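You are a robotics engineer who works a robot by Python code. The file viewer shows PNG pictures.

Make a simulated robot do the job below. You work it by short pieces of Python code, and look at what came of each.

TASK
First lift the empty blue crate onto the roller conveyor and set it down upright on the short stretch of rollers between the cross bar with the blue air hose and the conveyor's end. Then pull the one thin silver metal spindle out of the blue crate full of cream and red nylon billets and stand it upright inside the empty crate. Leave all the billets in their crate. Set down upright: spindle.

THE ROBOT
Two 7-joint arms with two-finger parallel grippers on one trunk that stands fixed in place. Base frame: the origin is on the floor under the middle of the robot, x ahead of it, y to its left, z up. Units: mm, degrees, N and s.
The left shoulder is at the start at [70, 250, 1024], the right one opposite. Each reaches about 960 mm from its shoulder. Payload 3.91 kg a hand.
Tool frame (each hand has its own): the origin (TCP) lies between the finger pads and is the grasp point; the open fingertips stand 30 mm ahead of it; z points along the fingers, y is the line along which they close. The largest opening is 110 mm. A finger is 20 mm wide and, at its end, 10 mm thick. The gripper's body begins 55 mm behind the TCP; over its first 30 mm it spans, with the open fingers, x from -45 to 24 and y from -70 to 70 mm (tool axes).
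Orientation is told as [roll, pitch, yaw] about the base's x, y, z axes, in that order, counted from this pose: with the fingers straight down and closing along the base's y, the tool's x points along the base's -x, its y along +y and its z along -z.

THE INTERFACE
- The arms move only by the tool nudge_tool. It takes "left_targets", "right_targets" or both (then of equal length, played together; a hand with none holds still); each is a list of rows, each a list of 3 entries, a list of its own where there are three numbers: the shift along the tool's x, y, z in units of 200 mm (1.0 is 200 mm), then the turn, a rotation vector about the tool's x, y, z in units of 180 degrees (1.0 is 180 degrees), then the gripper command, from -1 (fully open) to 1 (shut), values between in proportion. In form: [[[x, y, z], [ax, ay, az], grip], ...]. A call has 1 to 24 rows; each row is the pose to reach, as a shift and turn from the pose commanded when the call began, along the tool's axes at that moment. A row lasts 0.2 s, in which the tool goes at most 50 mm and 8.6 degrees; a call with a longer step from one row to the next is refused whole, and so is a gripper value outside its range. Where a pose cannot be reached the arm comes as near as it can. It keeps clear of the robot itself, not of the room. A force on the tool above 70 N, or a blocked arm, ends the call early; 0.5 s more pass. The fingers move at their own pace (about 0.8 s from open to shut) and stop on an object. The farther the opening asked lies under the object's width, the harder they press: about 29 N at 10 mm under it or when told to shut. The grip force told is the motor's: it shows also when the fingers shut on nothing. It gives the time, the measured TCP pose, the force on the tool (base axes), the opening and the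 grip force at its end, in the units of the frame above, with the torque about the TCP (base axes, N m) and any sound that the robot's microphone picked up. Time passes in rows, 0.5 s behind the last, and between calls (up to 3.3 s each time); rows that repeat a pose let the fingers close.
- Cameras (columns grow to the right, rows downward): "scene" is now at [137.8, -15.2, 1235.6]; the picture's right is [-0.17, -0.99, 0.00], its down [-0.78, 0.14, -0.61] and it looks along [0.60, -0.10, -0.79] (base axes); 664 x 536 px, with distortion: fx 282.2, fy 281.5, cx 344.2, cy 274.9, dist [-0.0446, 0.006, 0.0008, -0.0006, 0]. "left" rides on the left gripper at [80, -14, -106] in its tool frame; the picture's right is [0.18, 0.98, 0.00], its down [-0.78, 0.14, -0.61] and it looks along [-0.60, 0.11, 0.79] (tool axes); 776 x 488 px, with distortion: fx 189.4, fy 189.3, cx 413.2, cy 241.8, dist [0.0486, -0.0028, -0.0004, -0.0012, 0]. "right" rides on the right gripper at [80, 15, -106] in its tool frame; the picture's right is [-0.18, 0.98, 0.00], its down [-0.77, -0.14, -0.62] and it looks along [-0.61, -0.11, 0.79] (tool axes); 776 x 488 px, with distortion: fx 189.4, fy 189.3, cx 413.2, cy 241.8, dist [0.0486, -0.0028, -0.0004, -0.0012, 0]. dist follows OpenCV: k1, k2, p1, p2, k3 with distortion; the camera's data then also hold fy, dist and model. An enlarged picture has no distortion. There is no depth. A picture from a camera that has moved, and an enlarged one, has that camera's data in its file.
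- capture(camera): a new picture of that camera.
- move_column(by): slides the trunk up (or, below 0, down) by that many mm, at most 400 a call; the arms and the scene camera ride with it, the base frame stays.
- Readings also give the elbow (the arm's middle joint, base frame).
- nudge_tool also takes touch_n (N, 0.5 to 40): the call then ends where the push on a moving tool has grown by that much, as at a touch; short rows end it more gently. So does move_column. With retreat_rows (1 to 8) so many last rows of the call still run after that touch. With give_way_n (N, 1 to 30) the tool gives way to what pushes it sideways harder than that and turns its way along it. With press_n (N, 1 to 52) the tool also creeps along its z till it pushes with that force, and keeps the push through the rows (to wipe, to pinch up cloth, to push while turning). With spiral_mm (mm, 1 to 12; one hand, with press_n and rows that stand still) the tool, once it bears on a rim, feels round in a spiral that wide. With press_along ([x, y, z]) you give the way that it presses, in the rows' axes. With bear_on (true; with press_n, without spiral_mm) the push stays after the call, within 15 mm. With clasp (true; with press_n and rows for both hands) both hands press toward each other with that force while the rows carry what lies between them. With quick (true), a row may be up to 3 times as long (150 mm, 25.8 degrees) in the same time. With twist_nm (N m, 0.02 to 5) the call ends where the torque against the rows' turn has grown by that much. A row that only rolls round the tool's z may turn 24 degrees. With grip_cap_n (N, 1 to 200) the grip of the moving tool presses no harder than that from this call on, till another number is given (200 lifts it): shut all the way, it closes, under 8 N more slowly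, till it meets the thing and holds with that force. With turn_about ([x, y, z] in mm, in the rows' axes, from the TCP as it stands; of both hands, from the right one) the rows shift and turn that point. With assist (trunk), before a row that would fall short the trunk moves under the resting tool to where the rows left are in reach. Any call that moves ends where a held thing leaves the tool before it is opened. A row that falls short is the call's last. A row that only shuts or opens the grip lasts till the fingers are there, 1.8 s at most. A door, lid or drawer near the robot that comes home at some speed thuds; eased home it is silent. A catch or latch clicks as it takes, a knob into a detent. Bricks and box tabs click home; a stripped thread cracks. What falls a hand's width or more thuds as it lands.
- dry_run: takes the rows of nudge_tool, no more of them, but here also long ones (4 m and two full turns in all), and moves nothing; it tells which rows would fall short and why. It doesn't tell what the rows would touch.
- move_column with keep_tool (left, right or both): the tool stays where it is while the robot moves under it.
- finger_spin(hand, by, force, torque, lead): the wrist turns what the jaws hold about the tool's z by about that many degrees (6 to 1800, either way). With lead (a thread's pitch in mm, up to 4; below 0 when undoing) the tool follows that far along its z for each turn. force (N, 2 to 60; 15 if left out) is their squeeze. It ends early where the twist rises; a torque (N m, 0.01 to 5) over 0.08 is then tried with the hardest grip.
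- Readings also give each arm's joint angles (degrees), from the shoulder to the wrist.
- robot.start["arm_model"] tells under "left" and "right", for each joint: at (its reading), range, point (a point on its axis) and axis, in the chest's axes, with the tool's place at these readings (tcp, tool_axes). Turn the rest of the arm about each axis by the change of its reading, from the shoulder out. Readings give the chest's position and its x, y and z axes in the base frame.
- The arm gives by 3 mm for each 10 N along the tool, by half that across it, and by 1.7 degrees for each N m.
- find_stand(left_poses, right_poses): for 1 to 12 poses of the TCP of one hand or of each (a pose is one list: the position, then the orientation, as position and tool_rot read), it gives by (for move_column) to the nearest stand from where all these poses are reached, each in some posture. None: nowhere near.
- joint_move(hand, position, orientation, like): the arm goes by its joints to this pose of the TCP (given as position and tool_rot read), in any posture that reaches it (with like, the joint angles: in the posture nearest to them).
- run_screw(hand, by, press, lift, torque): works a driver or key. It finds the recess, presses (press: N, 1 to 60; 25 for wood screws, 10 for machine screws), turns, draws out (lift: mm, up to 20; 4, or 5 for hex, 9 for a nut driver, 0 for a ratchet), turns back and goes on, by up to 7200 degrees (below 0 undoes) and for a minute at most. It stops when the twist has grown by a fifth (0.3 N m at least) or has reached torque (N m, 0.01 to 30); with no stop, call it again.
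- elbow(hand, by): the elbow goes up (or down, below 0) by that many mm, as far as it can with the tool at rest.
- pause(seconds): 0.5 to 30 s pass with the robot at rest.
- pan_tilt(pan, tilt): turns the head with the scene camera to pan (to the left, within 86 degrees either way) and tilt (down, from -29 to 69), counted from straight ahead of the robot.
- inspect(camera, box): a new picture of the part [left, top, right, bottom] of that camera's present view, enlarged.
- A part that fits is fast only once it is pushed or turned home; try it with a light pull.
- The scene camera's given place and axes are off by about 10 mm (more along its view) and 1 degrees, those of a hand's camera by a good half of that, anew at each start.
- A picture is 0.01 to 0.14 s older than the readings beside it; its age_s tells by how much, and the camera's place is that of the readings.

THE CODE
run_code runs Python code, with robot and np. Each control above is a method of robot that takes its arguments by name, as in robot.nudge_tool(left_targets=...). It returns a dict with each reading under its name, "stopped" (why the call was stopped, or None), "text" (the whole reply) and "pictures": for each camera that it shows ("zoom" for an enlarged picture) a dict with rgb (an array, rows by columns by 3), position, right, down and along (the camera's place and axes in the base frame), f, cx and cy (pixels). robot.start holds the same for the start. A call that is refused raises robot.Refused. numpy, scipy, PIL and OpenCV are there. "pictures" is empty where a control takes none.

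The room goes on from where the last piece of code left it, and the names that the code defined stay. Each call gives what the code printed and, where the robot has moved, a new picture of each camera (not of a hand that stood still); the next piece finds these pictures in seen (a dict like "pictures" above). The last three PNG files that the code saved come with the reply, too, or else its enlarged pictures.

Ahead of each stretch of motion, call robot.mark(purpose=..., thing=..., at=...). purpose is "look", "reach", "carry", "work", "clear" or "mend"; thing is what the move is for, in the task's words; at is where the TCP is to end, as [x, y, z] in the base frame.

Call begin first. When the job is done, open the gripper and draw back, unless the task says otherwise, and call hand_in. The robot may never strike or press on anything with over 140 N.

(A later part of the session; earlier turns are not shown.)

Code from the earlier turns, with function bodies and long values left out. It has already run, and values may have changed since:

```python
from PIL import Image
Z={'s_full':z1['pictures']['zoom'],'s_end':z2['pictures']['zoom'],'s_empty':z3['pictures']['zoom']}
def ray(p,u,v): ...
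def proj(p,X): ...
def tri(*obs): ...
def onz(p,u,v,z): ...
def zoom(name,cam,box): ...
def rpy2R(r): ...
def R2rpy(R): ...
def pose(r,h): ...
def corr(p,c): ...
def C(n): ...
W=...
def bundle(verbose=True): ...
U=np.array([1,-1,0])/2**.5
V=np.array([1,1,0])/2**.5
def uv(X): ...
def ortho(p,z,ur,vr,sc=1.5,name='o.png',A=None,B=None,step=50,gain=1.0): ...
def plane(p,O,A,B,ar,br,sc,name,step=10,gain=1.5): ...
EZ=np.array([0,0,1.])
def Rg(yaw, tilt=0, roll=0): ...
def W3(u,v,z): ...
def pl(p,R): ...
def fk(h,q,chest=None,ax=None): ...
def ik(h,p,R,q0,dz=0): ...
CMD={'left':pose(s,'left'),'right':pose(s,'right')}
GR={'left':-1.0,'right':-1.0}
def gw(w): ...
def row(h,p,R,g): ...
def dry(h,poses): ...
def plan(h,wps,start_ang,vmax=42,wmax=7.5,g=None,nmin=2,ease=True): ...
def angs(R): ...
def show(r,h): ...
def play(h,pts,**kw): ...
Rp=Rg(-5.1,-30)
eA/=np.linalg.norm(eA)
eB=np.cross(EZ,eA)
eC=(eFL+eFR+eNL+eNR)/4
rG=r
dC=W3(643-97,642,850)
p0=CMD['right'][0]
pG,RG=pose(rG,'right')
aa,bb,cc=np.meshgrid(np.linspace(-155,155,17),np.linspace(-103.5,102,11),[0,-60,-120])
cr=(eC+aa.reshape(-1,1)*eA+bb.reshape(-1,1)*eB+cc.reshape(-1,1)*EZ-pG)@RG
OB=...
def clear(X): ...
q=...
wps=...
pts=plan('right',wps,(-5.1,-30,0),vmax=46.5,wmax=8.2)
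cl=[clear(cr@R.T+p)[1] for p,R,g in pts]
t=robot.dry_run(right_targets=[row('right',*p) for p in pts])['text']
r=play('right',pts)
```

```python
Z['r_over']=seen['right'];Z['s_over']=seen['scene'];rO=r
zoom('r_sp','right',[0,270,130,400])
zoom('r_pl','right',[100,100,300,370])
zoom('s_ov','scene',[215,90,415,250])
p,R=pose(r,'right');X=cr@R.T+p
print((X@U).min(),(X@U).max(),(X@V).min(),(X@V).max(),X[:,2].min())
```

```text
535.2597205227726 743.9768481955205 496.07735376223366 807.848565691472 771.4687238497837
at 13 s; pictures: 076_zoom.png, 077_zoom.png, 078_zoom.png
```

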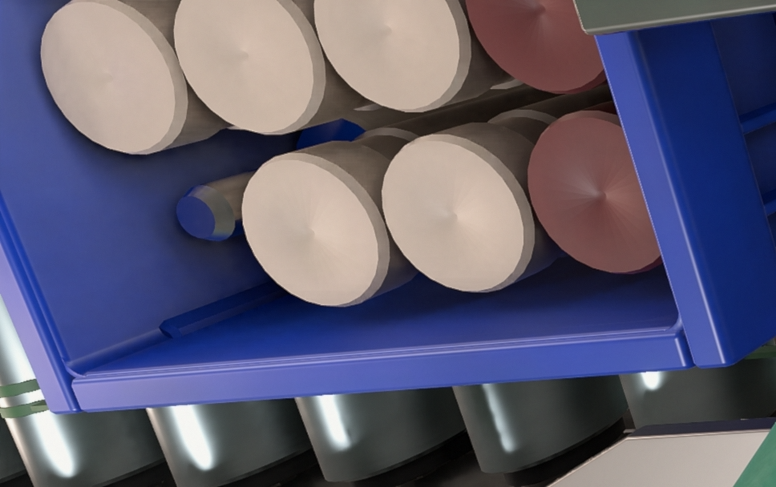

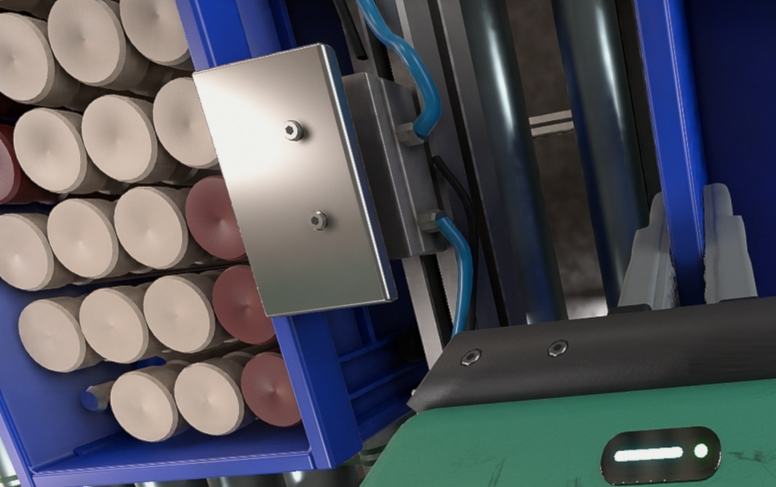

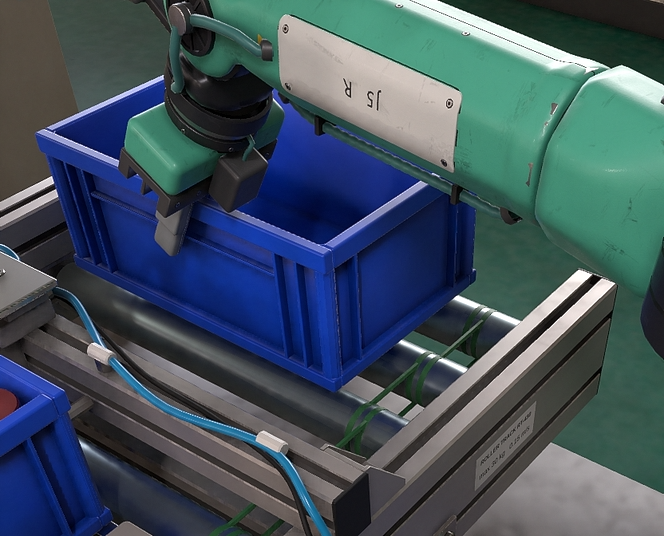

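```python
W['sp'].append(('r_sp',195,217));W['b1'].append(('r_sp',108,76));W['b2'].append(('r_sp',311,231));W['b3'].append(('r_sp',602,194))
W['sc1'].append(('r_pl',316,221));W['sc2'].append(('r_pl',290,130))
P=bundle()
for n in P: print(n,uv(P[n]))
ortho(C('r_over'),726,(350,700),(560,930),sc=2,name='o1.png',step=20,gain=1.6)
ortho(C('s_ov'),726,(450,850),(400,800),sc=2,name='o2.png',step=20,gain=1.3)
```

```text
rms 0.6270605212838459 max 4.67257335191141
s [-13.18   2.44  -9.3    0.43   0.27  -0.41]
l [ 3.1  -4.9  -3.97  0.24 -0.89 -0.72]
r [-0.28  3.6  -5.86  0.34 -0.04 -0.82]
[ 23.1  24.7  44.9 -63.4   9.4  29.5]
eFL [ 628.1 -284.5  582.5] [0.9 0.7 1.2] [0.5, 0.5, 0.3, 0.2, 0.2, 0.6]
eFR [ 610.7 -487.9  581.9] [1.1 1.2 1.8] [0.4, 0.4, 0.3, 0.3]
efloor [ 599.1 -473.2  469.6] [1.5 2.  3. ] [0.8, 0.8, 1.1]
sp [552.6 297.9 854.2] [0.9 0.7 1.2] [0.4, 0.6, 0.4]
fR [641.4 149.  866.6] [1.6 1.2 2.2] [1.1, 1.1]
fL [719.5 511.6 866.5] [2.7 2.9 2.3] [0.2, 0.2]
fF [860.  367.9 866.8] [4.2 2.3 2.4] [0.3, 0.3]
sc1 [758.8 197.2 884.8] [0.8 0.7 1.1] [0.9, 0.9, 0.7, 0.4]
sc2 [783.6 221.9 885.1] [0.9 0.9 1.1] [0.3, 1.3, 0.4, 1.2]
b1 [582.  325.7 858.9] [1.  0.8 1.2] [0.1, 0.5, 0.4]
b2 [580.1 262.4 858.5] [0.9 0.7 1.2] [0.0, 0.3, 0.3]
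b3 [643.1 202.  858.5] [1.  0.6 1.2] [0.8, 0.9, 0.5]
b4 [712.2 455.8 858.7] [2.  1.9 1.5] [0.4, 0.4]
b5 [681.1 424.7 858.7] [1.8 1.6 1.5] [0.0, 0.0]
b6 [649.  392.4 858.8] [1.6 1.5 1.5] [0.1, 0.1]
b7 [706.8 265.4 858.8] [1.8 1.2 1.5] [0.2, 0.2]
b8 [675.4 234.4 858.7] [1.6 1.  1.5] [0.1, 0.1]
railO [ 811.2 -284.8  796.3] [3.  2.4 2.5] [1.2, 1.2]
railI [ 839.2 -259.   796.3] [3.  2.3 2.5] [0.7, 0.7]
eFL [645.3 242.9 582.5]
eFR [776.8  86.8 581.9]
efloor [758.2  89.  469.6]
sp [180.1 601.5 854.2]
fR [348.1 558.9 866.6]
fL [147.  870.5 866.5]
fF [348.  868.2 866.8]
sc1 [397.1 676.  884.8]
sc2 [397.2 711.  885.1]
b1 [181.3 641.8 858.9]
b2 [224.6 595.7 858.5]
b3 [311.9 597.6 858.5]
b4 [181.3 825.9 858.7]
b5 [181.3 782.  858.7]
b6 [181.5 736.4 858.8]
b7 [312.2 687.5 858.8]
b8 [311.9 643.3 858.7]
railO [775.  372.2 796.3]
railI [776.6 410.3 796.3]
at 13 s; pictures: o1.png, o2.png
```

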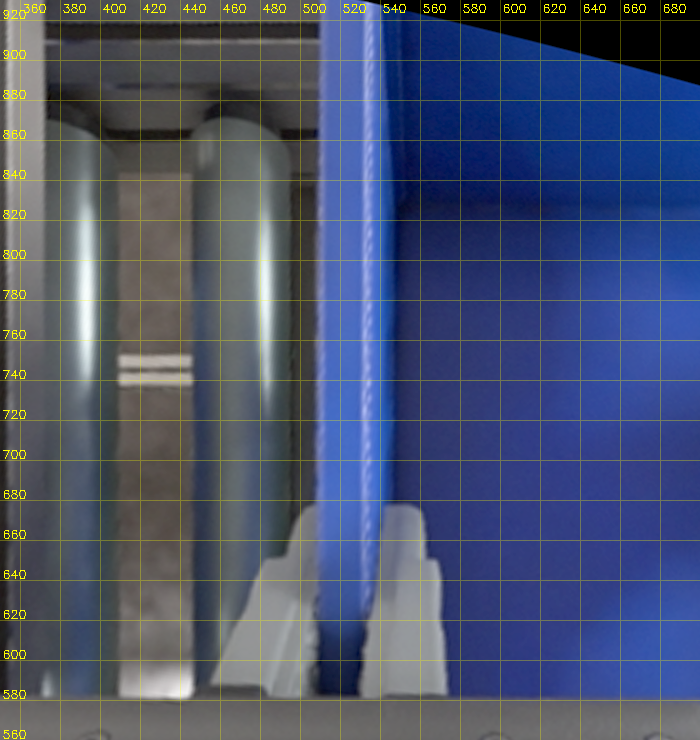

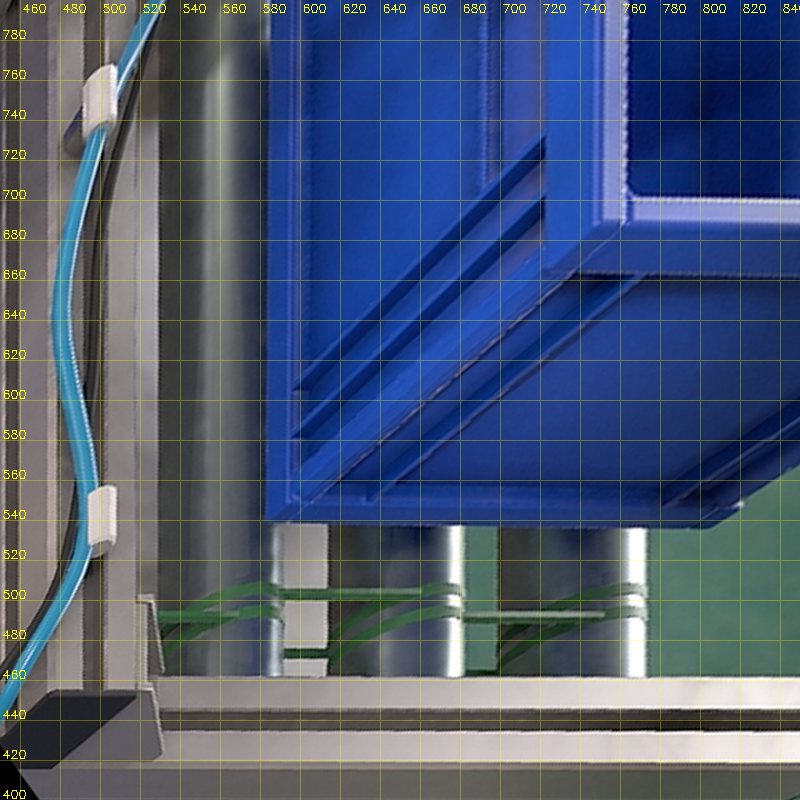

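```python
p0=CMD['right'][0];Rd=Rg(-134.5,-30,0.7)
pts=[(p0+U*du+[0,0,-dz],Rd,1.0) for du,dz in((2,5),(4,10),(5,15),(5,19),(5,21.5),(5,23.5),(5,25),(5,26.5),(5,28),(5,29.5),(5,31))]
r=play('right',pts,touch_n=4)
```

```text
clock: 15.3
left_position: [615.7, 199.0, 1062.6]
left_tool_rot: [0.0, 0.1, -0.1]
left_contact_force: [-0.7, 0.1, -0.4]
left_ft_torque: [0.01, 0.02, -0.01]
left_gripper_width: 110.0
left_gripper_force: 0.0
left_joint angles: [100.5, 34.5, -71.1, 86.4, -82.2, 115.0, -124.9]
left_elbow: [404.8, 461.7, 1096.4]
right_position: [843.8, 67.2, 848.6]
right_tool_rot: [0.9, 30.2, -134.3]
right_contact_force: [0.7, 1.1, -0.5]
right_ft_torque: [-0.08, 0.61, 0.02]
right_gripper_width: 11.2
right_gripper_force: 29.3
right_joint angles: [87.5, -1.6, -85.1, 37.6, -92.7, 60.7, -7.2]
right_elbow: [471.1, -220.0, 1014.8]
right joints allow a turn about the tool's z of: [180.0, -160.0]
trunk travel left (down, up): [-464.0, 476.0]
chest position: [6.2, -0.2, 1028.6]
chest axes: [[1.0, 0.0, -0.0052], [0.0, 1.0, -0.001], [0.0052, 0.001, 1.0]]
head pan, tilt: [-9.9, 52.3]
stopped in row 9 (right hand): the force on the tool changed by as much as was asked; the commanded pose now lies on the row's line, as far along as the tool got
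t 15.3 stopped stopped in row 9 (right hand): the force on the tool changed by as much as was asked; the commanded pose now lies on the row's line, as far along as the tool got {'position': [843.8, 67.2, 848.6], 'tool_rot': [0.9, 30.2, -134.3], 'contact_force': [0.7, 1.1, -0.5], 'ft_torque': [-0.08, 0.61, 0.02], 'gripper_width': 11.2, 'gripper_force': 29.3, 'joint angles': [87.5, -1.6, -85.1, 37.6, -92.7, 60.7, -7.2], 'elbow': [471.1, -220.0, 1014.8], "joints allow a turn about the tool's z of": [180.0, -160.0]} [6.2, -0.2, 1028.6] []
at 15 s; pictures: scene, right
```

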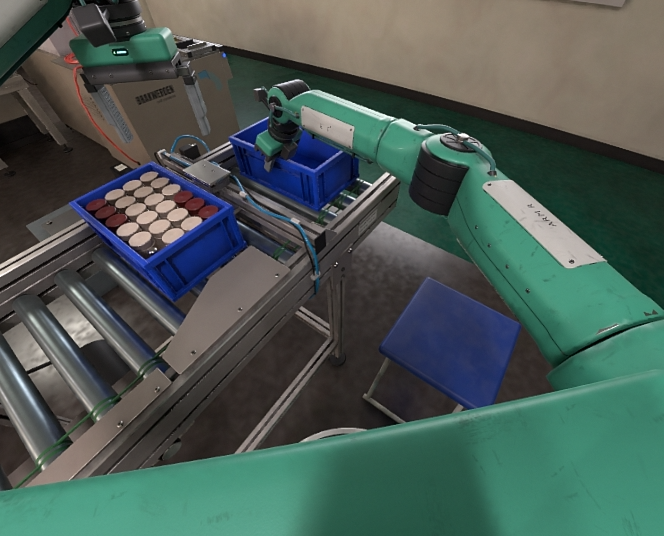

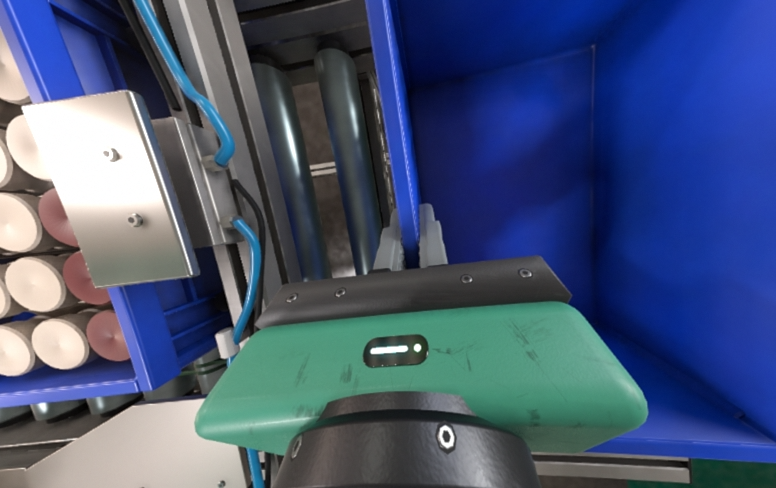

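```python
rP=r
p0,Rr=CMD['right']
home=np.array([630,-370,985.])
robot.mark(purpose='clear',thing='empty blue crate',at=[float(a) for a in home])
GR['right']=gw(50)
pts=[(p0,Rr,gw(50))]+plan('right',[(p0-Rr[:,2]*95,(-134.5,-30,0)),([735,-130,980],(-122,-22,0)),(home,(-105,-10,0))],angs(Rr))
print(len(pts),[tuple(uv(p[0]).round()) for p in pts])
t=robot.dry_run(right_targets=[row('right',*p) for p in pts])['text'];print(t)
assert 'every row' in t
r=play('right',pts)
```

```text
16 [(np.float64(549.0), np.float64(644.0), np.float64(849.0)), (np.float64(548.0), np.float64(638.0), np.float64(866.0)), (np.float64(546.0), np.float64(624.0), np.float64(895.0)), (np.float64(548.0), np.float64(600.0), np.float64(928.0)), (np.float64(556.0), np.float64(566.0), np.float64(948.0)), (np.float64(569.0), np.float64(530.0), np.float64(961.0)), (np.float64(584.0), np.float64(494.0), np.float64(971.0)), (np.float64(600.0), np.float64(457.0), np.float64(977.0)), (np.float64(615.0), np.float64(420.0), np.float64(980.0)), (np.float64(629.0), np.float64(382.0), np.float64(982.0)), (np.float64(644.0), np.float64(344.0), np.float64(983.0)), (np.float64(659.0), np.float64(306.0), np.float64(984.0)), (np.float64(674.0), np.float64(269.0), np.float64(984.0)), (np.float64(688.0), np.float64(231.0), np.float64(985.0)), (np.float64(700.0), np.float64(201.0), np.float64(985.0)), (np.float64(707.0), np.float64(184.0), np.float64(985.0))]
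every row is in reach
t 19.6 stopped None {'position': [627.9, -372.6, 987.2], 'tool_rot': [0.2, 10.0, -105.3], 'contact_force': [-0.4, 0.3, -0.1], 'ft_torque': [0.01, -0.01, 0.0], 'gripper_width': 49.7, 'gripper_force': 0.1, 'joint angles': [98.7, 56.6, -80.3, 87.3, -79.1, 99.5, -41.4], 'elbow': [303.7, -569.8, 1068.1], "joints allow a turn about the tool's z of": [210.0, -130.0]} [4.3, -1.0, 1028.0] []
at 20 s; pictures: scene, right
```

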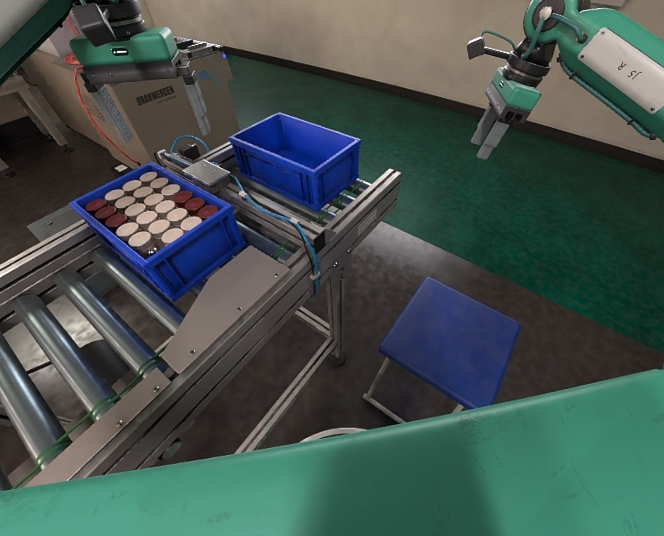

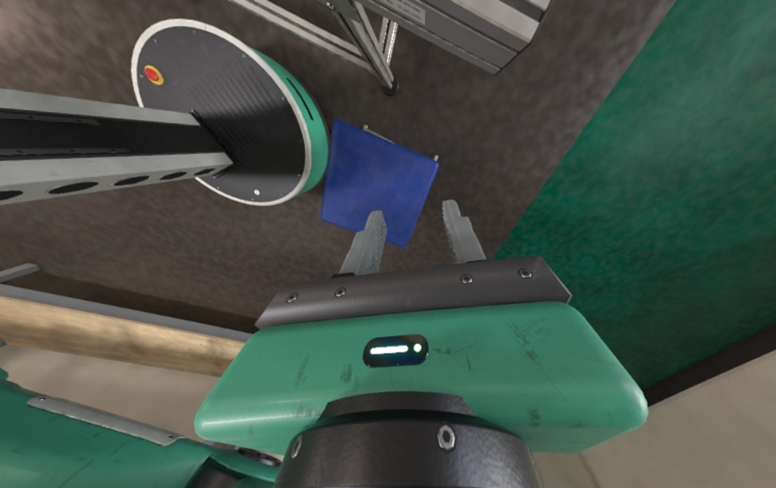

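```python
zoom('s_pl','scene',[215,90,415,250])
Image.fromarray(Z['s_pl']['rgb']).save('o3.png')
c=C('l_sp')
def circ(c,pts,z):
    Q=np.array([uv(onz(c,a,b,z))[:2] for a,b in pts]);A=np.c_[2*Q,np.ones(len(Q))];x=np.linalg.lstsq(A,(Q**2).sum(1),rcond=None)[0]
    return x[:2].round(1),round(2*np.sqrt(x[2]+x[:2]@x[:2]),1)
for z in (854,840,835,830,825,820,815,810):
    print(z,'pin base',uv(onz(c,372,257,z)),'shoulder',circ(c,[(301,258),(380,178),(443,235),(355,337),(420,192),(310,305),(330,203)],z))
print('pin top',circ(c,[(364,277),(405,233),(436,265),(392,312)],852))
print('wall u',[uv(onz(c,a,b,867.5)) for a,b in((490,70),(555,275),(620,480))],'outer',uv(onz(c,622,290,867.5)))
print('wall v',[uv(onz(c,a,b,867.5)) for a,b in((440,80),(215,243))])
print('r view wall',[uv(onz(C('r_sp'),a,b,867.5)) for a,b in((66,365),(3,215),(300,360),(600,338))])
ortho(c,856,(130,260),(545,675),sc=6,name='o1.png',step=10,gain=1.6)
ortho(C('r_sp'),856,(130,260),(545,675),sc=6,name='o2.png',step=10,gain=1.2)
```

```text
854 pin base [184.7 594.8 854. ] shoulder (array([185.2, 595.2]), np.float64(31.3))
840 pin base [182.2 598.8 840. ] shoulder (array([182.6, 599.2]), np.float64(32.7))
835 pin base [181.2 600.2 835. ] shoulder (array([181.6, 600.5]), np.float64(33.2))
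830 pin base [180.3 601.6 830. ] shoulder (array([180.8, 601.9]), np.float64(33.6))
825 pin base [179.3 603.  825. ] shoulder (array([179.8, 603.3]), np.float64(34.1))
820 pin base [178.5 604.4 820. ] shoulder (array([178.9, 604.8]), np.float64(34.7))
815 pin base [177.5 605.8 815. ] shoulder (array([178. , 606.2]), np.float64(35.2))
810 pin base [176.6 607.2 810. ] shoulder (array([177.1, 607.6]), np.float64(35.6))
pin top (array([180.3, 602.1]), np.float64(16.0))
wall u [array([155.5, 573.3, 867.5]), array([155.7, 616.9, 867.5]), array([155.9, 669.3, 867.5])] outer [144.5 628.1 867.5]
wall v [array([164.3, 569.2, 867.5]), array([214.1, 569.4, 867.5])]
r view wall [array([154.5, 570.6, 867.5]), array([154. , 611.8, 867.5]), array([227.3, 566.9, 867.5]), array([314.1, 566.4, 867.5])]
at 20 s; pictures: o3.png, o1.png, o2.png
```

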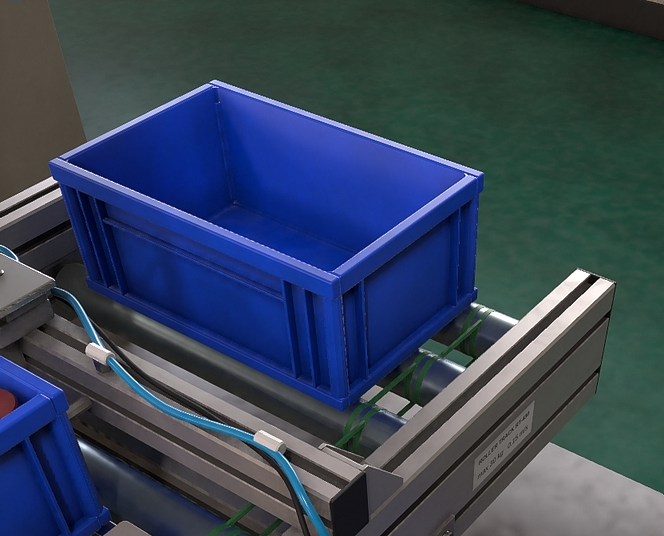

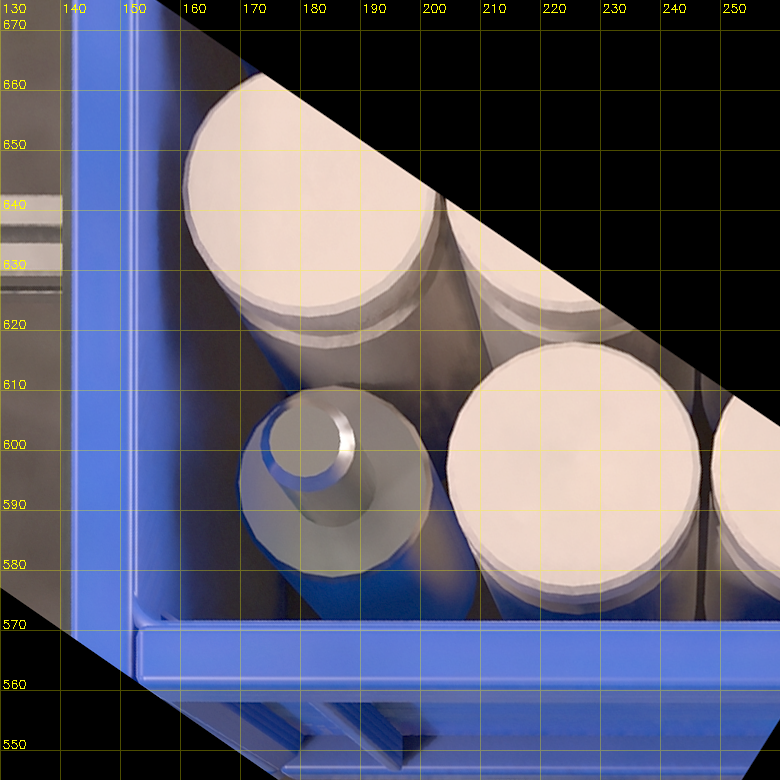

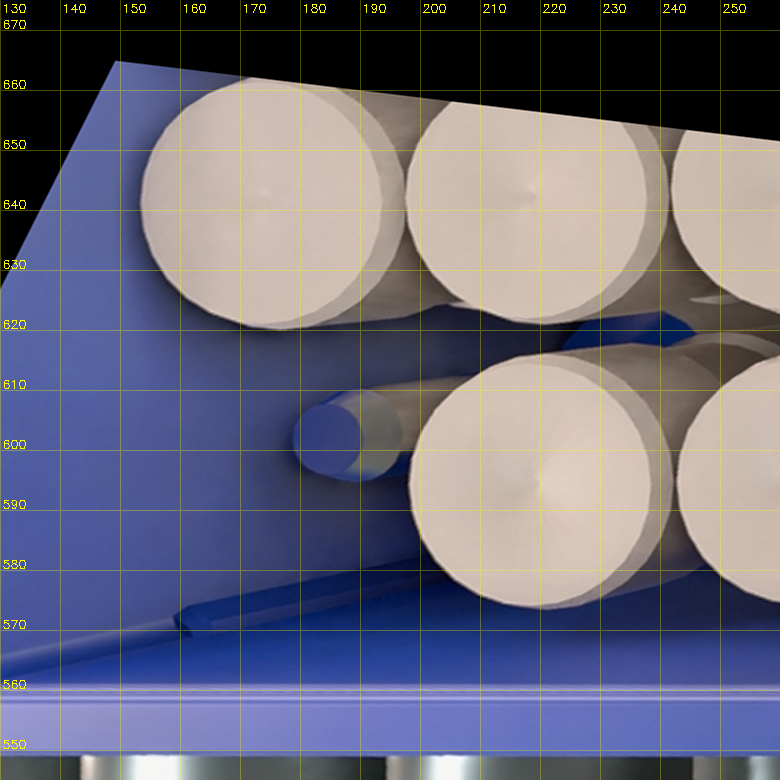

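```python
from scipy.optimize import minimize
G=dict(pin=np.array([180.2,601.9]),top=854.,sh=828.,wu=155.7,wv=569.3,rim=868.,bil=[(181.3,641.8),(224.6,595.9),(225,642.5)],bz=859.)
def fpts(w):
    o=[]
    for th,z0,z1 in((10,3.5,30),(15,-25,3.5)):
        zs=np.linspace(z0,z1,15)
        per=[(x,y) for x in np.linspace(-10,10,9) for y in(0,th)]+[(x,y) for x in(-10,10) for y in np.linspace(0,th,5)[1:-1]]
        o+=[(x,sg*(y+w/2),z) for x,y in per for z in zs for sg in(1,-1)]
    return np.array(o)
def clr(p,R,F):
    X=F@R.T+p;u=X@U;v=X@V;z=X[:,2]
    def d(h,top):
        dz=z-top;return np.where((h>0)&(dz>0),np.hypot(h,dz),np.maximum(h,dz)).min()
    return np.array([d(u-G['wu'],G['rim']),d(v-G['wv'],G['rim'])]+[d(np.hypot(u-a,v-b)-21.3,G['bz']) for a,b in G['bil']]+[d(np.hypot(u-G['pin'][0],v-G['pin'][1])-8,G['top']),d(np.hypot(u-G['pin'][0],v-G['pin'][1])-17,G['sh'])])
def gpose(yaw,tilt,ox,oy,ztip):
    R=Rg(yaw,tilt);return W3(*G['pin'],ztip)-R@[ox,oy,30],R
for ztip in (836,840):
  for w in (21,23):
    F=fpts(w)
    for tilt in (18,-18):
        out=[]
        for yaw in range(20,121,5):
            o=minimize(lambda x:-clr(*gpose(yaw,tilt,np.clip(x[0],-7,7),x[1],ztip),F).min(),[0,0],method='Nelder-Mead',options=dict(initial_simplex=[[0,0],[2,0],[0,1]],xatol=.05,fatol=.02))
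            out.append((round(-o.fun,1),yaw,o.x.round(1).tolist()))
        print(ztip,w,tilt,[(float(a),b,c) for a,b,c in sorted(out)[::-1][:3]],[ (float(a),b,c) for a,b,c in out if b==45])
```

```text
836 21 18 [(0.3, 50, [3.8, 1.6]), (0.2, 40, [11.2, 2.3]), (-0.0, 45, [0.2, 1.0])] [(-0.0, 45, [0.2, 1.0])]
836 21 -18 [(0.8, 45, [1.0, 1.8]), (0.7, 40, [0.0, 1.8]), (0.7, 35, [-0.2, 1.7])] [(0.8, 45, [1.0, 1.8])]
836 23 18 [(-0.2, 120, [6.5, -3.7]), (-0.5, 45, [-1.2, 1.5]), (-0.5, 40, [8.6, 2.5])] [(-0.5, 45, [-1.2, 1.5])]
836 23 -18 [(0.1, 40, [2.2, 1.9]), (0.0, 35, [-0.4, 1.9]), (-0.2, 120, [-5.9, -3.7])] [(-0.2, 45, [1.5, 1.8])]
840 21 18 [(0.8, 45, [-1.0, 1.8]), (0.5, 50, [0.4, 1.4]), (0.3, 65, [6.3, 0.4])] [(0.8, 45, [-1.0, 1.8])]
840 21 -18 [(1.0, 30, [-4.7, 1.5]), (1.0, 25, [-2.3, 0.9]), (1.0, 20, [-2.3, 0.0])] [(0.8, 45, [2.3, 1.8])]
840 23 18 [(-0.2, 120, [5.9, -3.7]), (-0.2, 60, [7.7, 0.5]), (-0.2, 45, [0.2, 1.8])] [(-0.2, 45, [0.2, 1.8])]
840 23 -18 [(0.4, 30, [-0.2, 1.3]), (0.4, 25, [-2.8, 0.6]), (0.3, 35, [0.1, 1.7])] [(-0.2, 45, [1.5, 1.8])]
at 20 s; pictures: none, as the robot has not moved
```

```python
CMD['left']=pose(r,'left')
gS,RS=gpose(45,20,0,1.2,838)
dSxy=W3(608,572,0);RD=Rg(-12,20);dS=dSxy+[0,0,838]-RD[:,2]*30
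pre=gS+[0,0,42]
print(gS,dS,dry('left',[(pre,RS),(gS,RS),(gS+[0,0,145],RS),((gS+dS)/2+[0,0,165],Rg(15,20)),(dS+[0,0,150],RD),(dS,RD)]))
pts=plan('left',[(pre+[10,-12,55],(38,16,0)),(pre,(45,20,0))],angs(CMD['left'][1]),vmax=35,wmax=7,g=gw(21.5))
t=robot.dry_run(left_targets=[row('left',*p) for p in pts])['text'];print(len(pts),t)
assert 'every row' in t
robot.mark(purpose='reach',thing='silver metal spindle',at=[float(a) for a in gS])
r=play('left',pts);print(pre)
```

```text
[546.62139882 290.08305861 866.19077862] [824.34961632 -23.32254453 866.19077862] every row is in reach
10 every row is in reach
t 22.6 stopped None {'position': [545.3, 292.5, 909.7], 'tool_rot': [-0.2, -20.0, 45.4], 'contact_force': [-0.4, 0.2, 0.5], 'ft_torque': [-0.02, -0.02, 0.0], 'gripper_width': 21.3, 'gripper_force': 0.1, 'joint angles': [102.1, 55.2, -94.6, 118.3, -100.7, 97.3, -73.1], 'elbow': [307.8, 566.2, 1079.7], "joints allow a turn about the tool's z of": [100.0, -250.0]} [3.2, 0.6, 1028.5] []
[546.62139882 290.08305861 908.19077862]
at 23 s; pictures: scene, left
```

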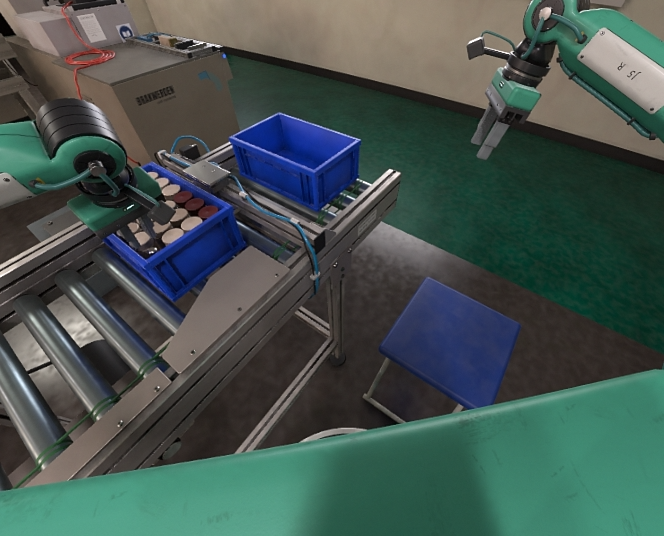

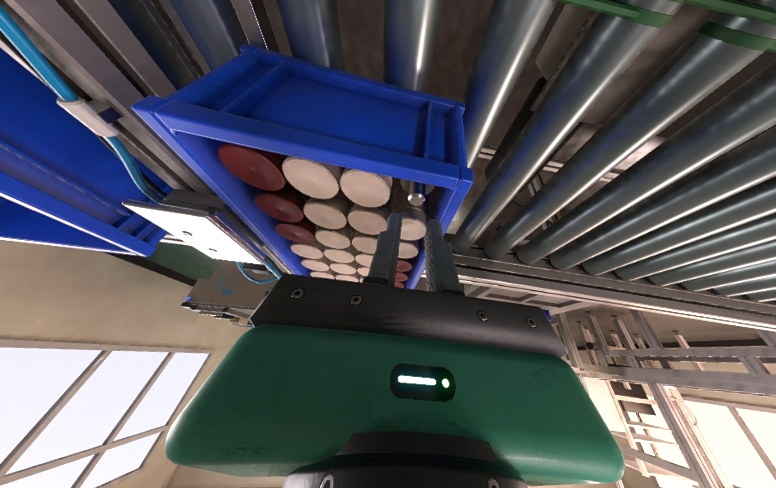

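```python
rA=r
zoom('l_a','left',[335,160,485,260])
zoom('s_a','scene',[105,205,205,285])
c=C('l_a');p,R=pose(r,'left')
print('pin',proj(c,P['sp']),'b2',proj(c,P['b2']),'b1',proj(c,P['b1']))
print('tips',proj(c,np.array([[x,y,29.7] for y in(-10.65,10.65) for x in(9.4,-9.4)])@R.T+p))
print(uv(c['position']),uv(p+R[:,2]*30))
```

```text
pin [[413.52366743 193.28029394]] b2 [[169.15189151 142.35296439]] b1 [[374.50776255 335.72281654]]
tips [[354.75077411 256.84989226]
 [339.22531096 348.16365495]
 [479.76252155 278.10141632]
 [455.94713816 366.89013003]]
[192.9 474.9 980.5] [178.8 602.7 881.5]
at 23 s; pictures: 089_zoom.png, 090_zoom.png
```

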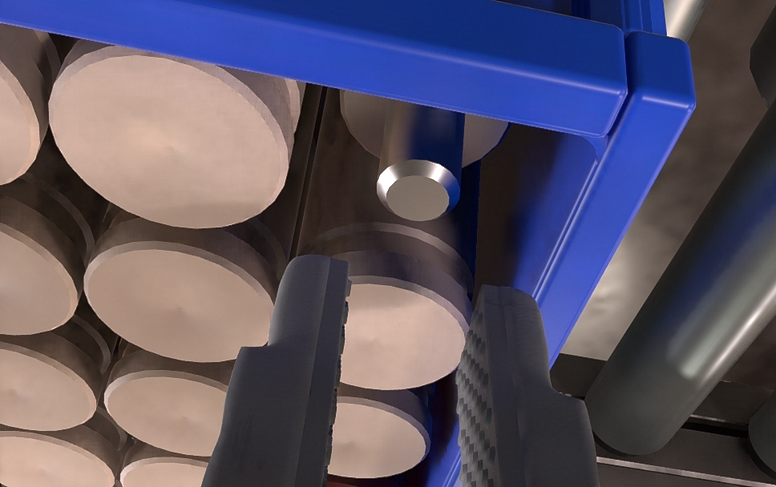

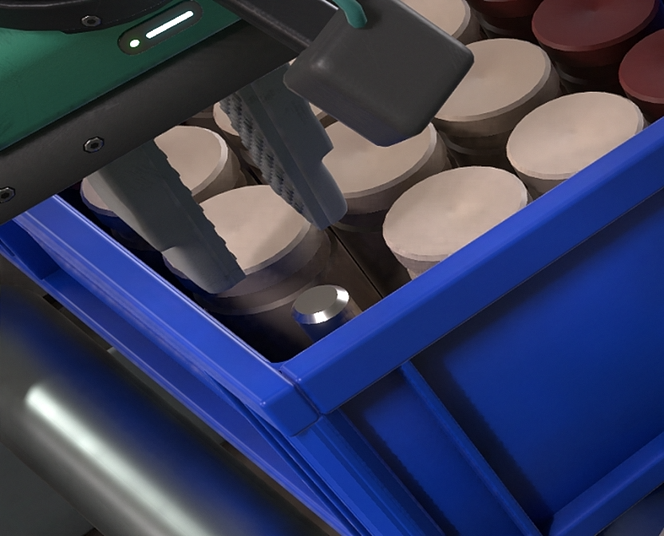

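```python
def ontool(c,p,R,a,b,x=10):
    o,d=ray(c,a,b);n=R[:,0];t=((p+n*x-o)@n)/(d@n);X=o+t*d;return (R.T@(X-p)).round(1),uv(X)
for n,(a,b) in dict(Lin=(348,262),Lthin=(282,280),Lthin2=(268,345),Lthick=(241,348),Rin=(482,285),Rthin=(538,310),Rthin2=(552,385),Rthick=(584,402)).items(): print(n,*ontool(c,p,R,a,b))
print('pin',uv(onz(c,418,198,854)),uv(onz(c,377,184,851.5)),uv(onz(c,460,193,851.5)), uv(tri((c,418,198),(C('l_sp'),404,274))[0]),uv(tri((c,418,198),(C('r_sp'),195,217))[0]))
print('wall in',uv(onz(c,597,163,867)),uv(onz(c,533,295,867)),'out',uv(onz(c,694,108,867)),uv(onz(c,552,368,867)))
print('b2',circ(c,[(49,105),(130,54),(288,165),(205,227),(100,190),(230,90)],859))
print('b1',circ(c,[(466,340),(385,389),(380,285),(440,305),(445,375)],859))
print('sh',[ (z,circ(c,[(341,95),(360,143),(380,158),(480,158),(508,124)],z)) for z in (824,828,832)])
print('corner', uv(tri((c,608,137),(C('l_sp'),476,50))[0]))
```

```text
Lin [ 10.  -11.7  26.6] [190.5 592.2 881.3]
Lthin [ 10.  -21.4  17.7] [200.2 589.2 889.7]
Lthin2 [ 10.  -21.2   0.1] [200.  583.2 906.3]
Lthick [ 10.  -24.7  -1.6] [203.5 582.6 907.9]
Rin [10.  10.7 26.5] [168.1 592.  881.4]
Rthin [10.  19.8 21.5] [159.  590.3 886. ]
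Rthin2 [10.  19.9  1.4] [158.9 583.4 904.9]
Rthick [10.  24.3 -1.5] [154.5 582.4 907.6]
pin [179.  602.7 854. ] [187.  603.5 851.5] [171.2 601.8 851.5] [179.5 602.2 854.3] [179.3 601.5 854.4]
wall in [154.1 574.7 867. ] [154.5 609.3 867. ] out [144. 561. 867.] [143.8 631.7 867. ]
b2 (array([224.4, 596.9]), np.float64(39.9))
b1 (array([180.3, 643.4]), np.float64(39.1))
sh [(824, (array([179. , 606.6]), np.float64(35.8))), (828, (array([179.3, 603.3]), np.float64(34.8))), (832, (array([179.7, 599.8]), np.float64(34.1)))]
corner [155.7 568.4 867.9]
at 23 s; pictures: none, as the robot has not moved
```

```python
def tipuv(r,h='left'):
    p,R=pose(r,h);return uv(p+R[:,2]*30)
cur=tipuv(r);dlt=W3(180.0,602.3,858)-W3(*cur)
p0=CMD['left'][0];RS2=Rg(44.8,20,0.1)
pts=[(p0+dlt*np.array([a,a,b]),RS2,GR['left']) for a,b in((.5,.25),(1,.6),(1,.87),(1,1))]
r=play('left',pts);print(tipuv(r))
zoom('l_b','left',[350,180,480,270])
```

```text
t 23.7 stopped None {'position': [545.4, 290.2, 886.4], 'tool_rot': [-0.1, -20.0, 44.8], 'contact_force': [0.2, 0.2, 0.1], 'ft_torque': [0.02, -0.01, -0.01], 'gripper_width': 21.3, 'gripper_force': 0.1, 'joint angles': [100.8, 55.0, -96.8, 118.7, -102.8, 94.8, -72.6], 'elbow': [311.6, 566.4, 1072.8], "joints allow a turn about the tool's z of": [100.0, -250.0]} [3.3, 0.5, 1028.3] []
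[180.5 601.1 858.2]
at 24 s; pictures: scene, left, 092_zoom.png
```

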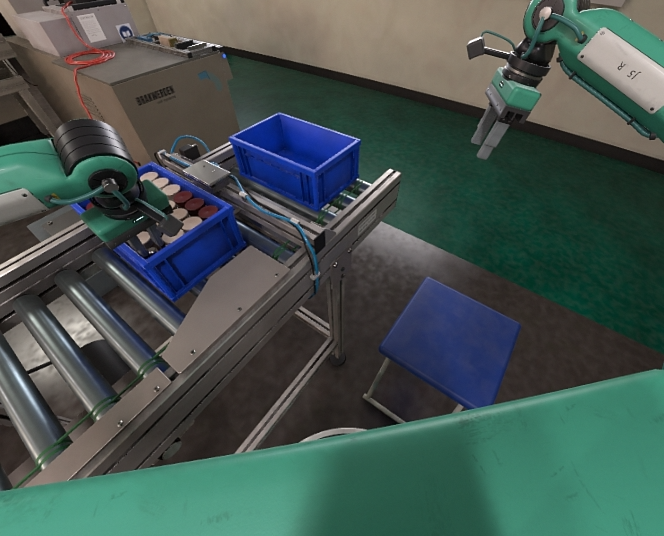

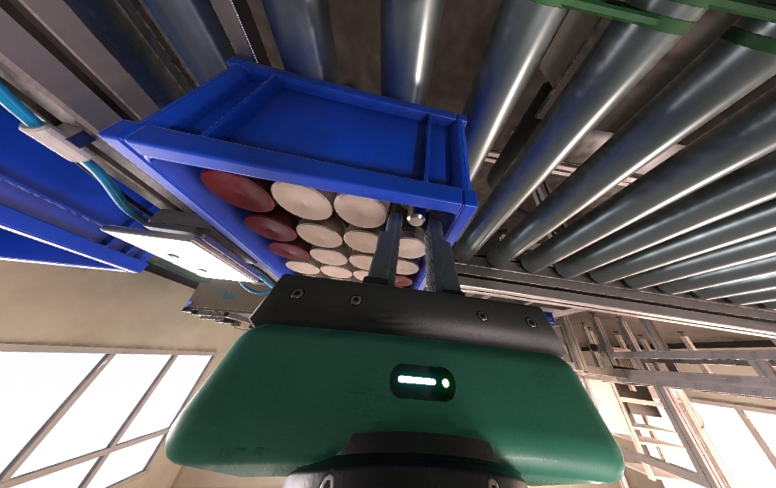

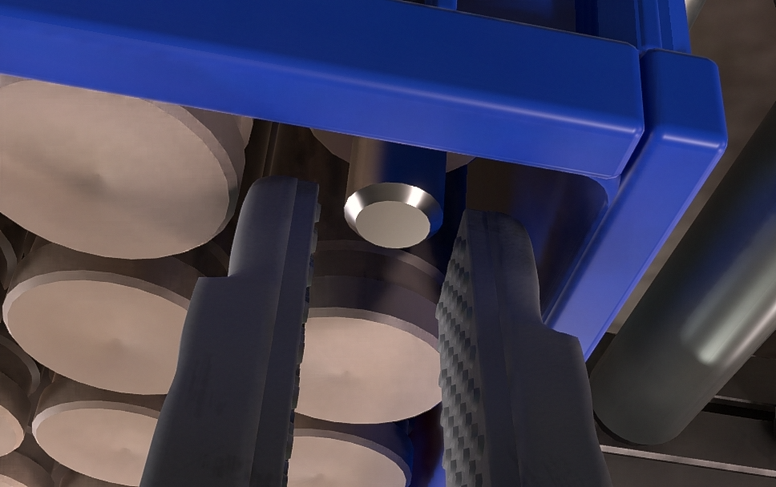

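```python
c=C('l_b');p,R=pose(r,'left')
for n,(a,b) in dict(Lin=(318,183),Lthin=(241,210),Lthin2=(228,277),Lthick=(198,279),Rin=(467,210),Rthin=(533,245),Rthin2=(541,320),Rthick=(578,338)).items(): print(n,*ontool(c,p,R,a,b))
print('pin',uv(onz(c,393,225,854.3)),uv(onz(c,344,207,851.5)),uv(onz(c,443,218,851.5)))
print('wall in',uv(onz(c,606,205,867)),uv(onz(c,545,322,867)))
print('b2',circ(c,[(229,200),(150,257),(60,243),(205,145),(130,104),(0,205),(40,85)],859))
```

```text
Lin [ 10.  -10.7  27.1] [191.2 590.7 857.5]
Lthin [ 10.  -20.8  16.2] [201.2 586.9 867.8]
Lthin2 [ 10.  -20.4  -0. ] [200.8 581.4 883. ]
Lthick [ 10.  -23.9  -1.4] [204.3 580.9 884.4]
Rin [10.  11.7 26.6] [168.8 590.6 857.9]
Rthin [10.  21.2 19.8] [159.3 588.3 864.3]
Rthin2 [10.  20.4  1.6] [160.1 582.1 881.5]
Rthick [10.  25.  -1.1] [155.4 581.2 884. ]
pin [178.4 601.5 854.3] [186.5 602.5 851.5] [170.5 601.1 851.5]
wall in [153.5 574.2 867. ] [153.  603.2 867. ]
b2 (array([223. , 596.8]), np.float64(37.9))
at 24 s; pictures: none, as the robot has not moved
```

```python
p0=CMD['left'][0];dlt=W3(-0.5,0.6,-20.5)
pts=[(p0+dlt*np.array([a,a,b]),RS2,GR['left']) for a,b in((1,.2),(1,.42),(1,.64),(1,.84),(1,1))]
r=play('left',pts,touch_n=4);print(tipuv(r))
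zoom('l_c','left',[350,190,480,280]);zoom('s_c','scene',[105,205,205,285])
```

```text
clock: 25.1
left_position: [546.8, 289.9, 874.7]
left_tool_rot: [-0.1, -20.0, 44.8]
left_contact_force: [0.9, 0.8, 0.0]
left_ft_torque: [-0.03, -0.04, 0.01]
left_gripper_width: 21.3
left_gripper_force: 0.0
left_joint angles: [99.6, 55.1, -97.2, 118.8, -104.0, 94.0, -72.2]
left_elbow: [313.1, 566.3, 1065.6]
right_position: [627.8, -372.5, 987.5]
right_tool_rot: [0.1, 10.0, -105.3]
right_contact_force: [0.1, -0.2, -0.2]
right_ft_torque: [-0.01, 0.0, 0.01]
right_gripper_width: 49.7
right_gripper_force: 0.0
right_joint angles: [98.6, 56.5, -80.3, 87.2, -79.2, 99.5, -41.4]
right_elbow: [303.7, -569.8, 1068.1]
left joints allow a turn about the tool's z of: [100.0, -250.0]
trunk travel left (down, up): [-463.0, 477.0]
chest position: [3.2, 0.5, 1028.2]
chest axes: [[1.0, 0.0, -0.0037], [0.0, 1.0, 0.0003], [0.0037, -0.0003, 1.0]]
head pan, tilt: [-9.9, 52.3]
stopped in row 5 (left hand): the force on the tool changed by as much as was asked; the commanded pose now lies on the row's line, as far along as the tool got
t 25.1 stopped stopped in row 5 (left hand): the force on the tool changed by as much as was asked; the commanded pose now lies on the row's line, as far along as the tool got {'position': [546.8, 289.9, 874.7], 'tool_rot': [-0.1, -20.0, 44.8], 'contact_force': [0.9, 0.8, 0.0], 'ft_torque': [-0.03, -0.04, 0.01], 'gripper_width': 21.3, 'gripper_force': 0.0, 'joint angles': [99.6, 55.1, -97.2, 118.8, -104.0, 94.0, -72.2], 'elbow': [313.1, 566.3, 1065.6], "joints allow a turn about the tool's z of": [100.0, -250.0]} [3.2, 0.5, 1028.2] []
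[181.7 601.9 846.5]
at 25 s; pictures: scene, left, 095_zoom.png, 096_zoom.png
```

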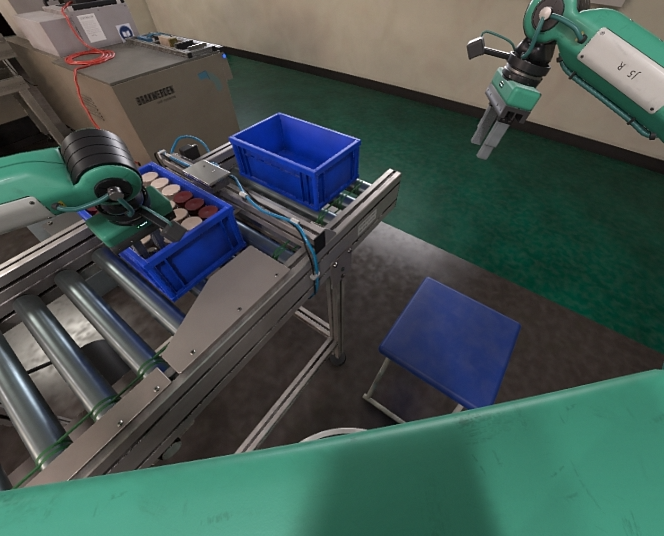

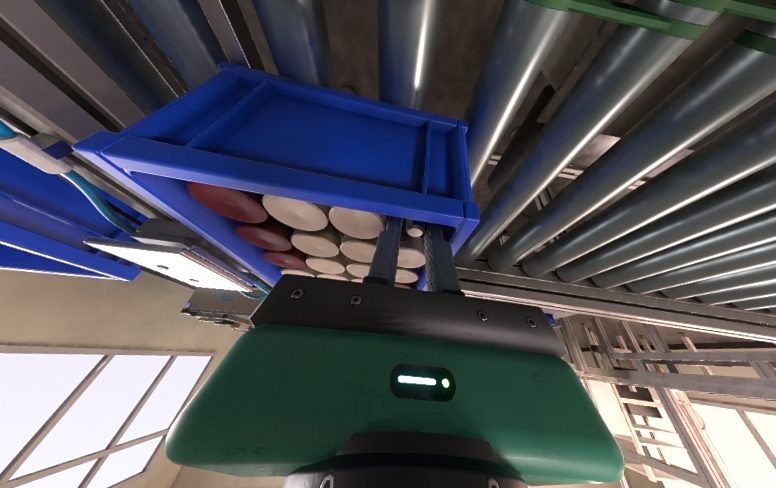

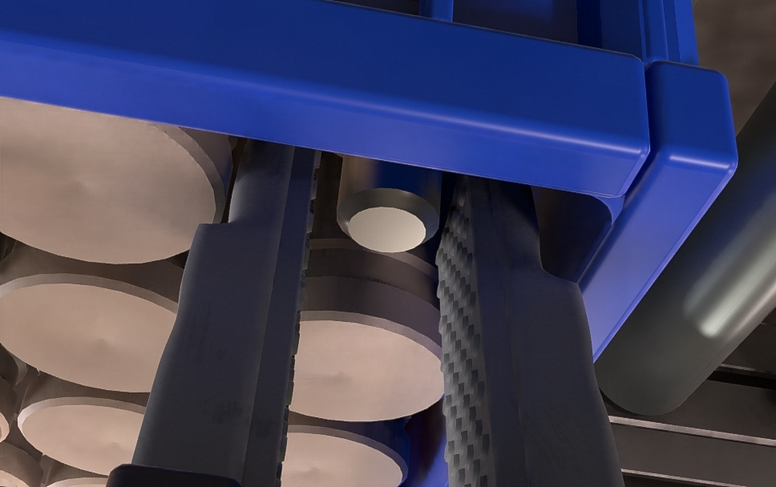

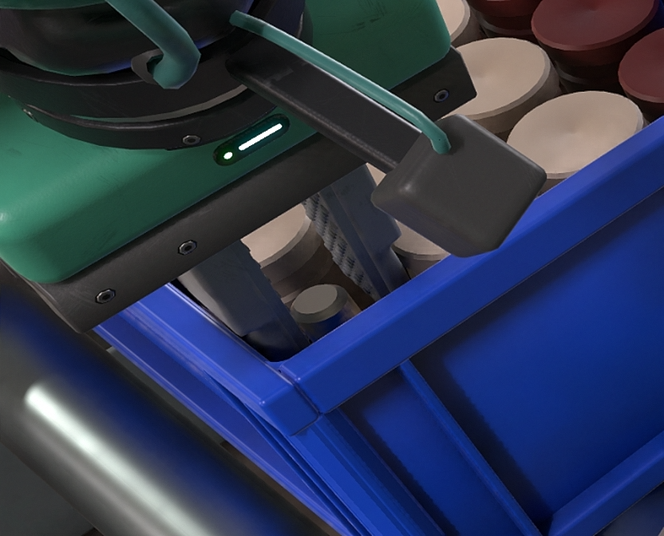

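```python
c=C('l_c');p,R=pose(r,'left')
for n,(a,b) in dict(Lin=(314,160),Lthin2=(228,223),Lthick=(199,224),Rin=(468,180),Rthin2=(541,265),Rthick=(578,284)).items(): print(n,*ontool(c,p,R,a,b))
print('pin',uv(onz(c,387,230,854.3)),uv(onz(c,336,213,851.5)),uv(onz(c,440,222,851.5)))
print('wall in',uv(onz(c,612,222,867)),uv(onz(c,578,284,867)),'out',uv(onz(c,737,168,867)),uv(onz(c,594,361,867)))
print('b2 edge',uv(onz(c,217,205,859)))
print('pin tri',uv(tri((c,387,230),(C('s_c'),320,301))[0]),uv(tri((C('l_a'),418,198),(C('s_a'),317,300))[0]))
```

```text
Lin [10.  -9.9 19.3] [191.6 588.8 853.1]
Lthin2 [ 10.  -19.6   0.9] [201.3 582.5 870.4]
Lthick [ 10.  -23.1  -0.3] [204.7 582.1 871.6]
Rin [10.  12.5 20.9] [169.2 589.4 851.6]
Rthin2 [10.  21.4  2.7] [160.2 583.2 868.7]
Rthick [10.  26.  -0.2] [155.6 582.3 871.4]
pin [178.9 601.2 854.3] [186.9 602.8 851.5] [170.9 600.8 851.5]
wall in [153.8 574.  867. ] [153.3 588.9 867. ] out [143.9 560.2 867. ] [144.  609.1 867. ]
b2 edge [204.2 595.1 859. ]
pin tri [179.4 596.4 857.4] [179.5 600.8 855.4]
at 25 s; pictures: none, as the robot has not moved
```

```python
p0,Rc=CMD['left']
g=gw(18.0)
pts=[(p0,Rc,g)]+[(p0+W3(du,0,-dz),Rc,g) for du,dz in((.5,1),(.6,3),(.6,5),(.6,6.8))]
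r=play('left',pts,touch_n=5);print(tipuv(r))
zoom('l_d','left',[350,195,480,285])
```

```text
t 26.4 stopped None {'position': [547.5, 291.0, 866.4], 'tool_rot': [-0.1, -20.0, 44.8], 'contact_force': [0.4, 0.8, -0.4], 'ft_torque': [0.07, 0.02, -0.03], 'gripper_width': 18.2, 'gripper_force': 0.4, 'joint angles': [98.9, 55.1, -97.5, 118.8, -104.8, 93.4, -72.0], 'elbow': [311.9, 565.2, 1061.7], "joints allow a turn about the tool's z of": [100.0, -250.0]} [3.3, 0.6, 1028.2] []
[181.5 603.2 838.2]
at 26 s; pictures: scene, left, 099_zoom.png
```

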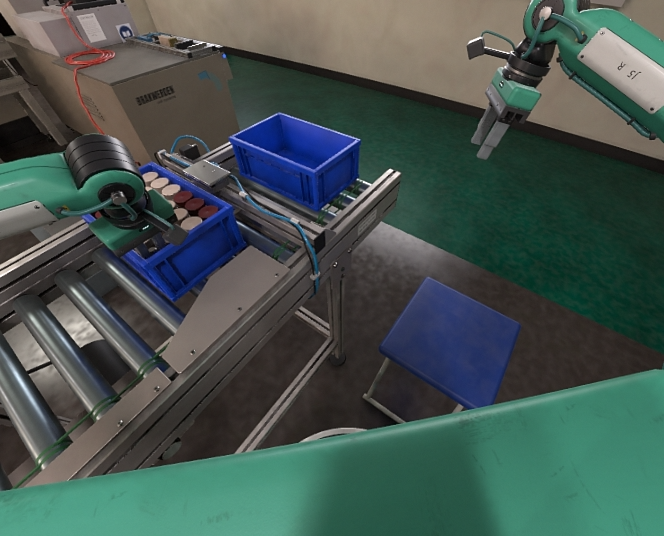

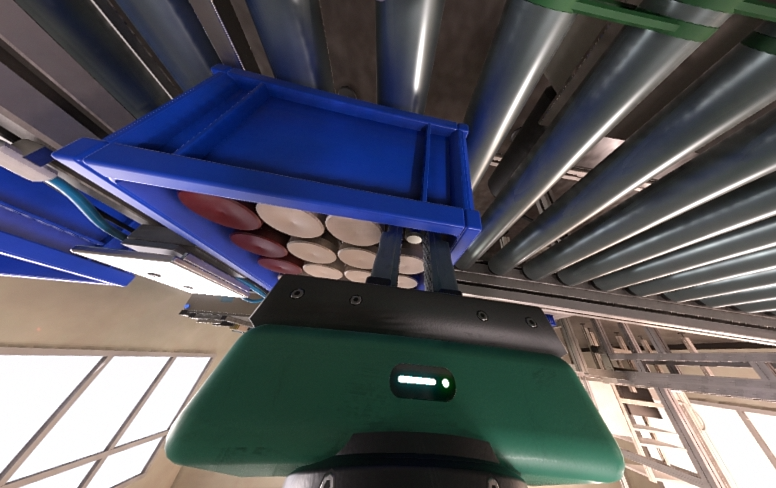

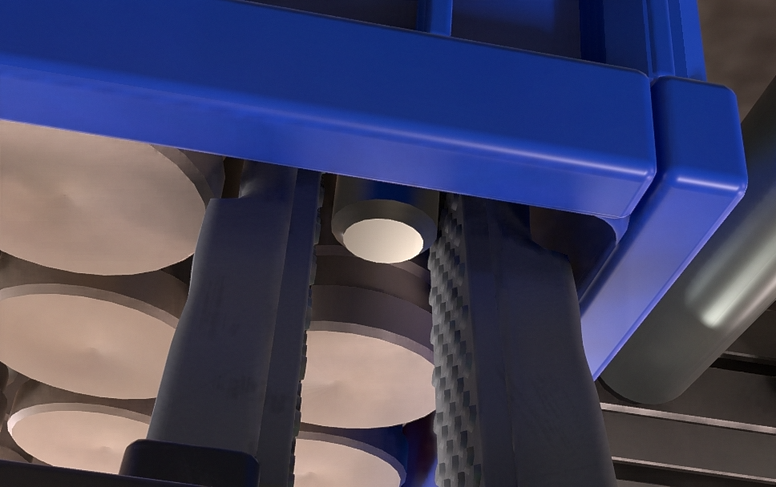

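```python
p0,Rc=CMD['left']
r=play('left',[(p0,Rc,1.0)]);print(tipuv(r));rS=r
zoom('l_e','left',[350,195,480,285])
```

```text
t 27.1 stopped None {'position': [547.3, 291.0, 866.4], 'tool_rot': [0.0, -19.9, 44.8], 'contact_force': [-0.7, 0.1, 0.4], 'mean force': [-0.45, -0.14, 0.24], 'ft_torque': [0.0, 0.02, 0.04], 'gripper_width': 15.4, 'gripper_force': 28.7, 'joint angles': [98.9, 55.1, -97.5, 118.7, -104.7, 93.5, -72.1], 'elbow': [311.9, 565.2, 1061.7], "joints allow a turn about the tool's z of": [100.0, -250.0]} [3.3, 0.6, 1028.2] []
[181.3 603.  838.2]
at 27 s; pictures: scene, 102_zoom.png
```

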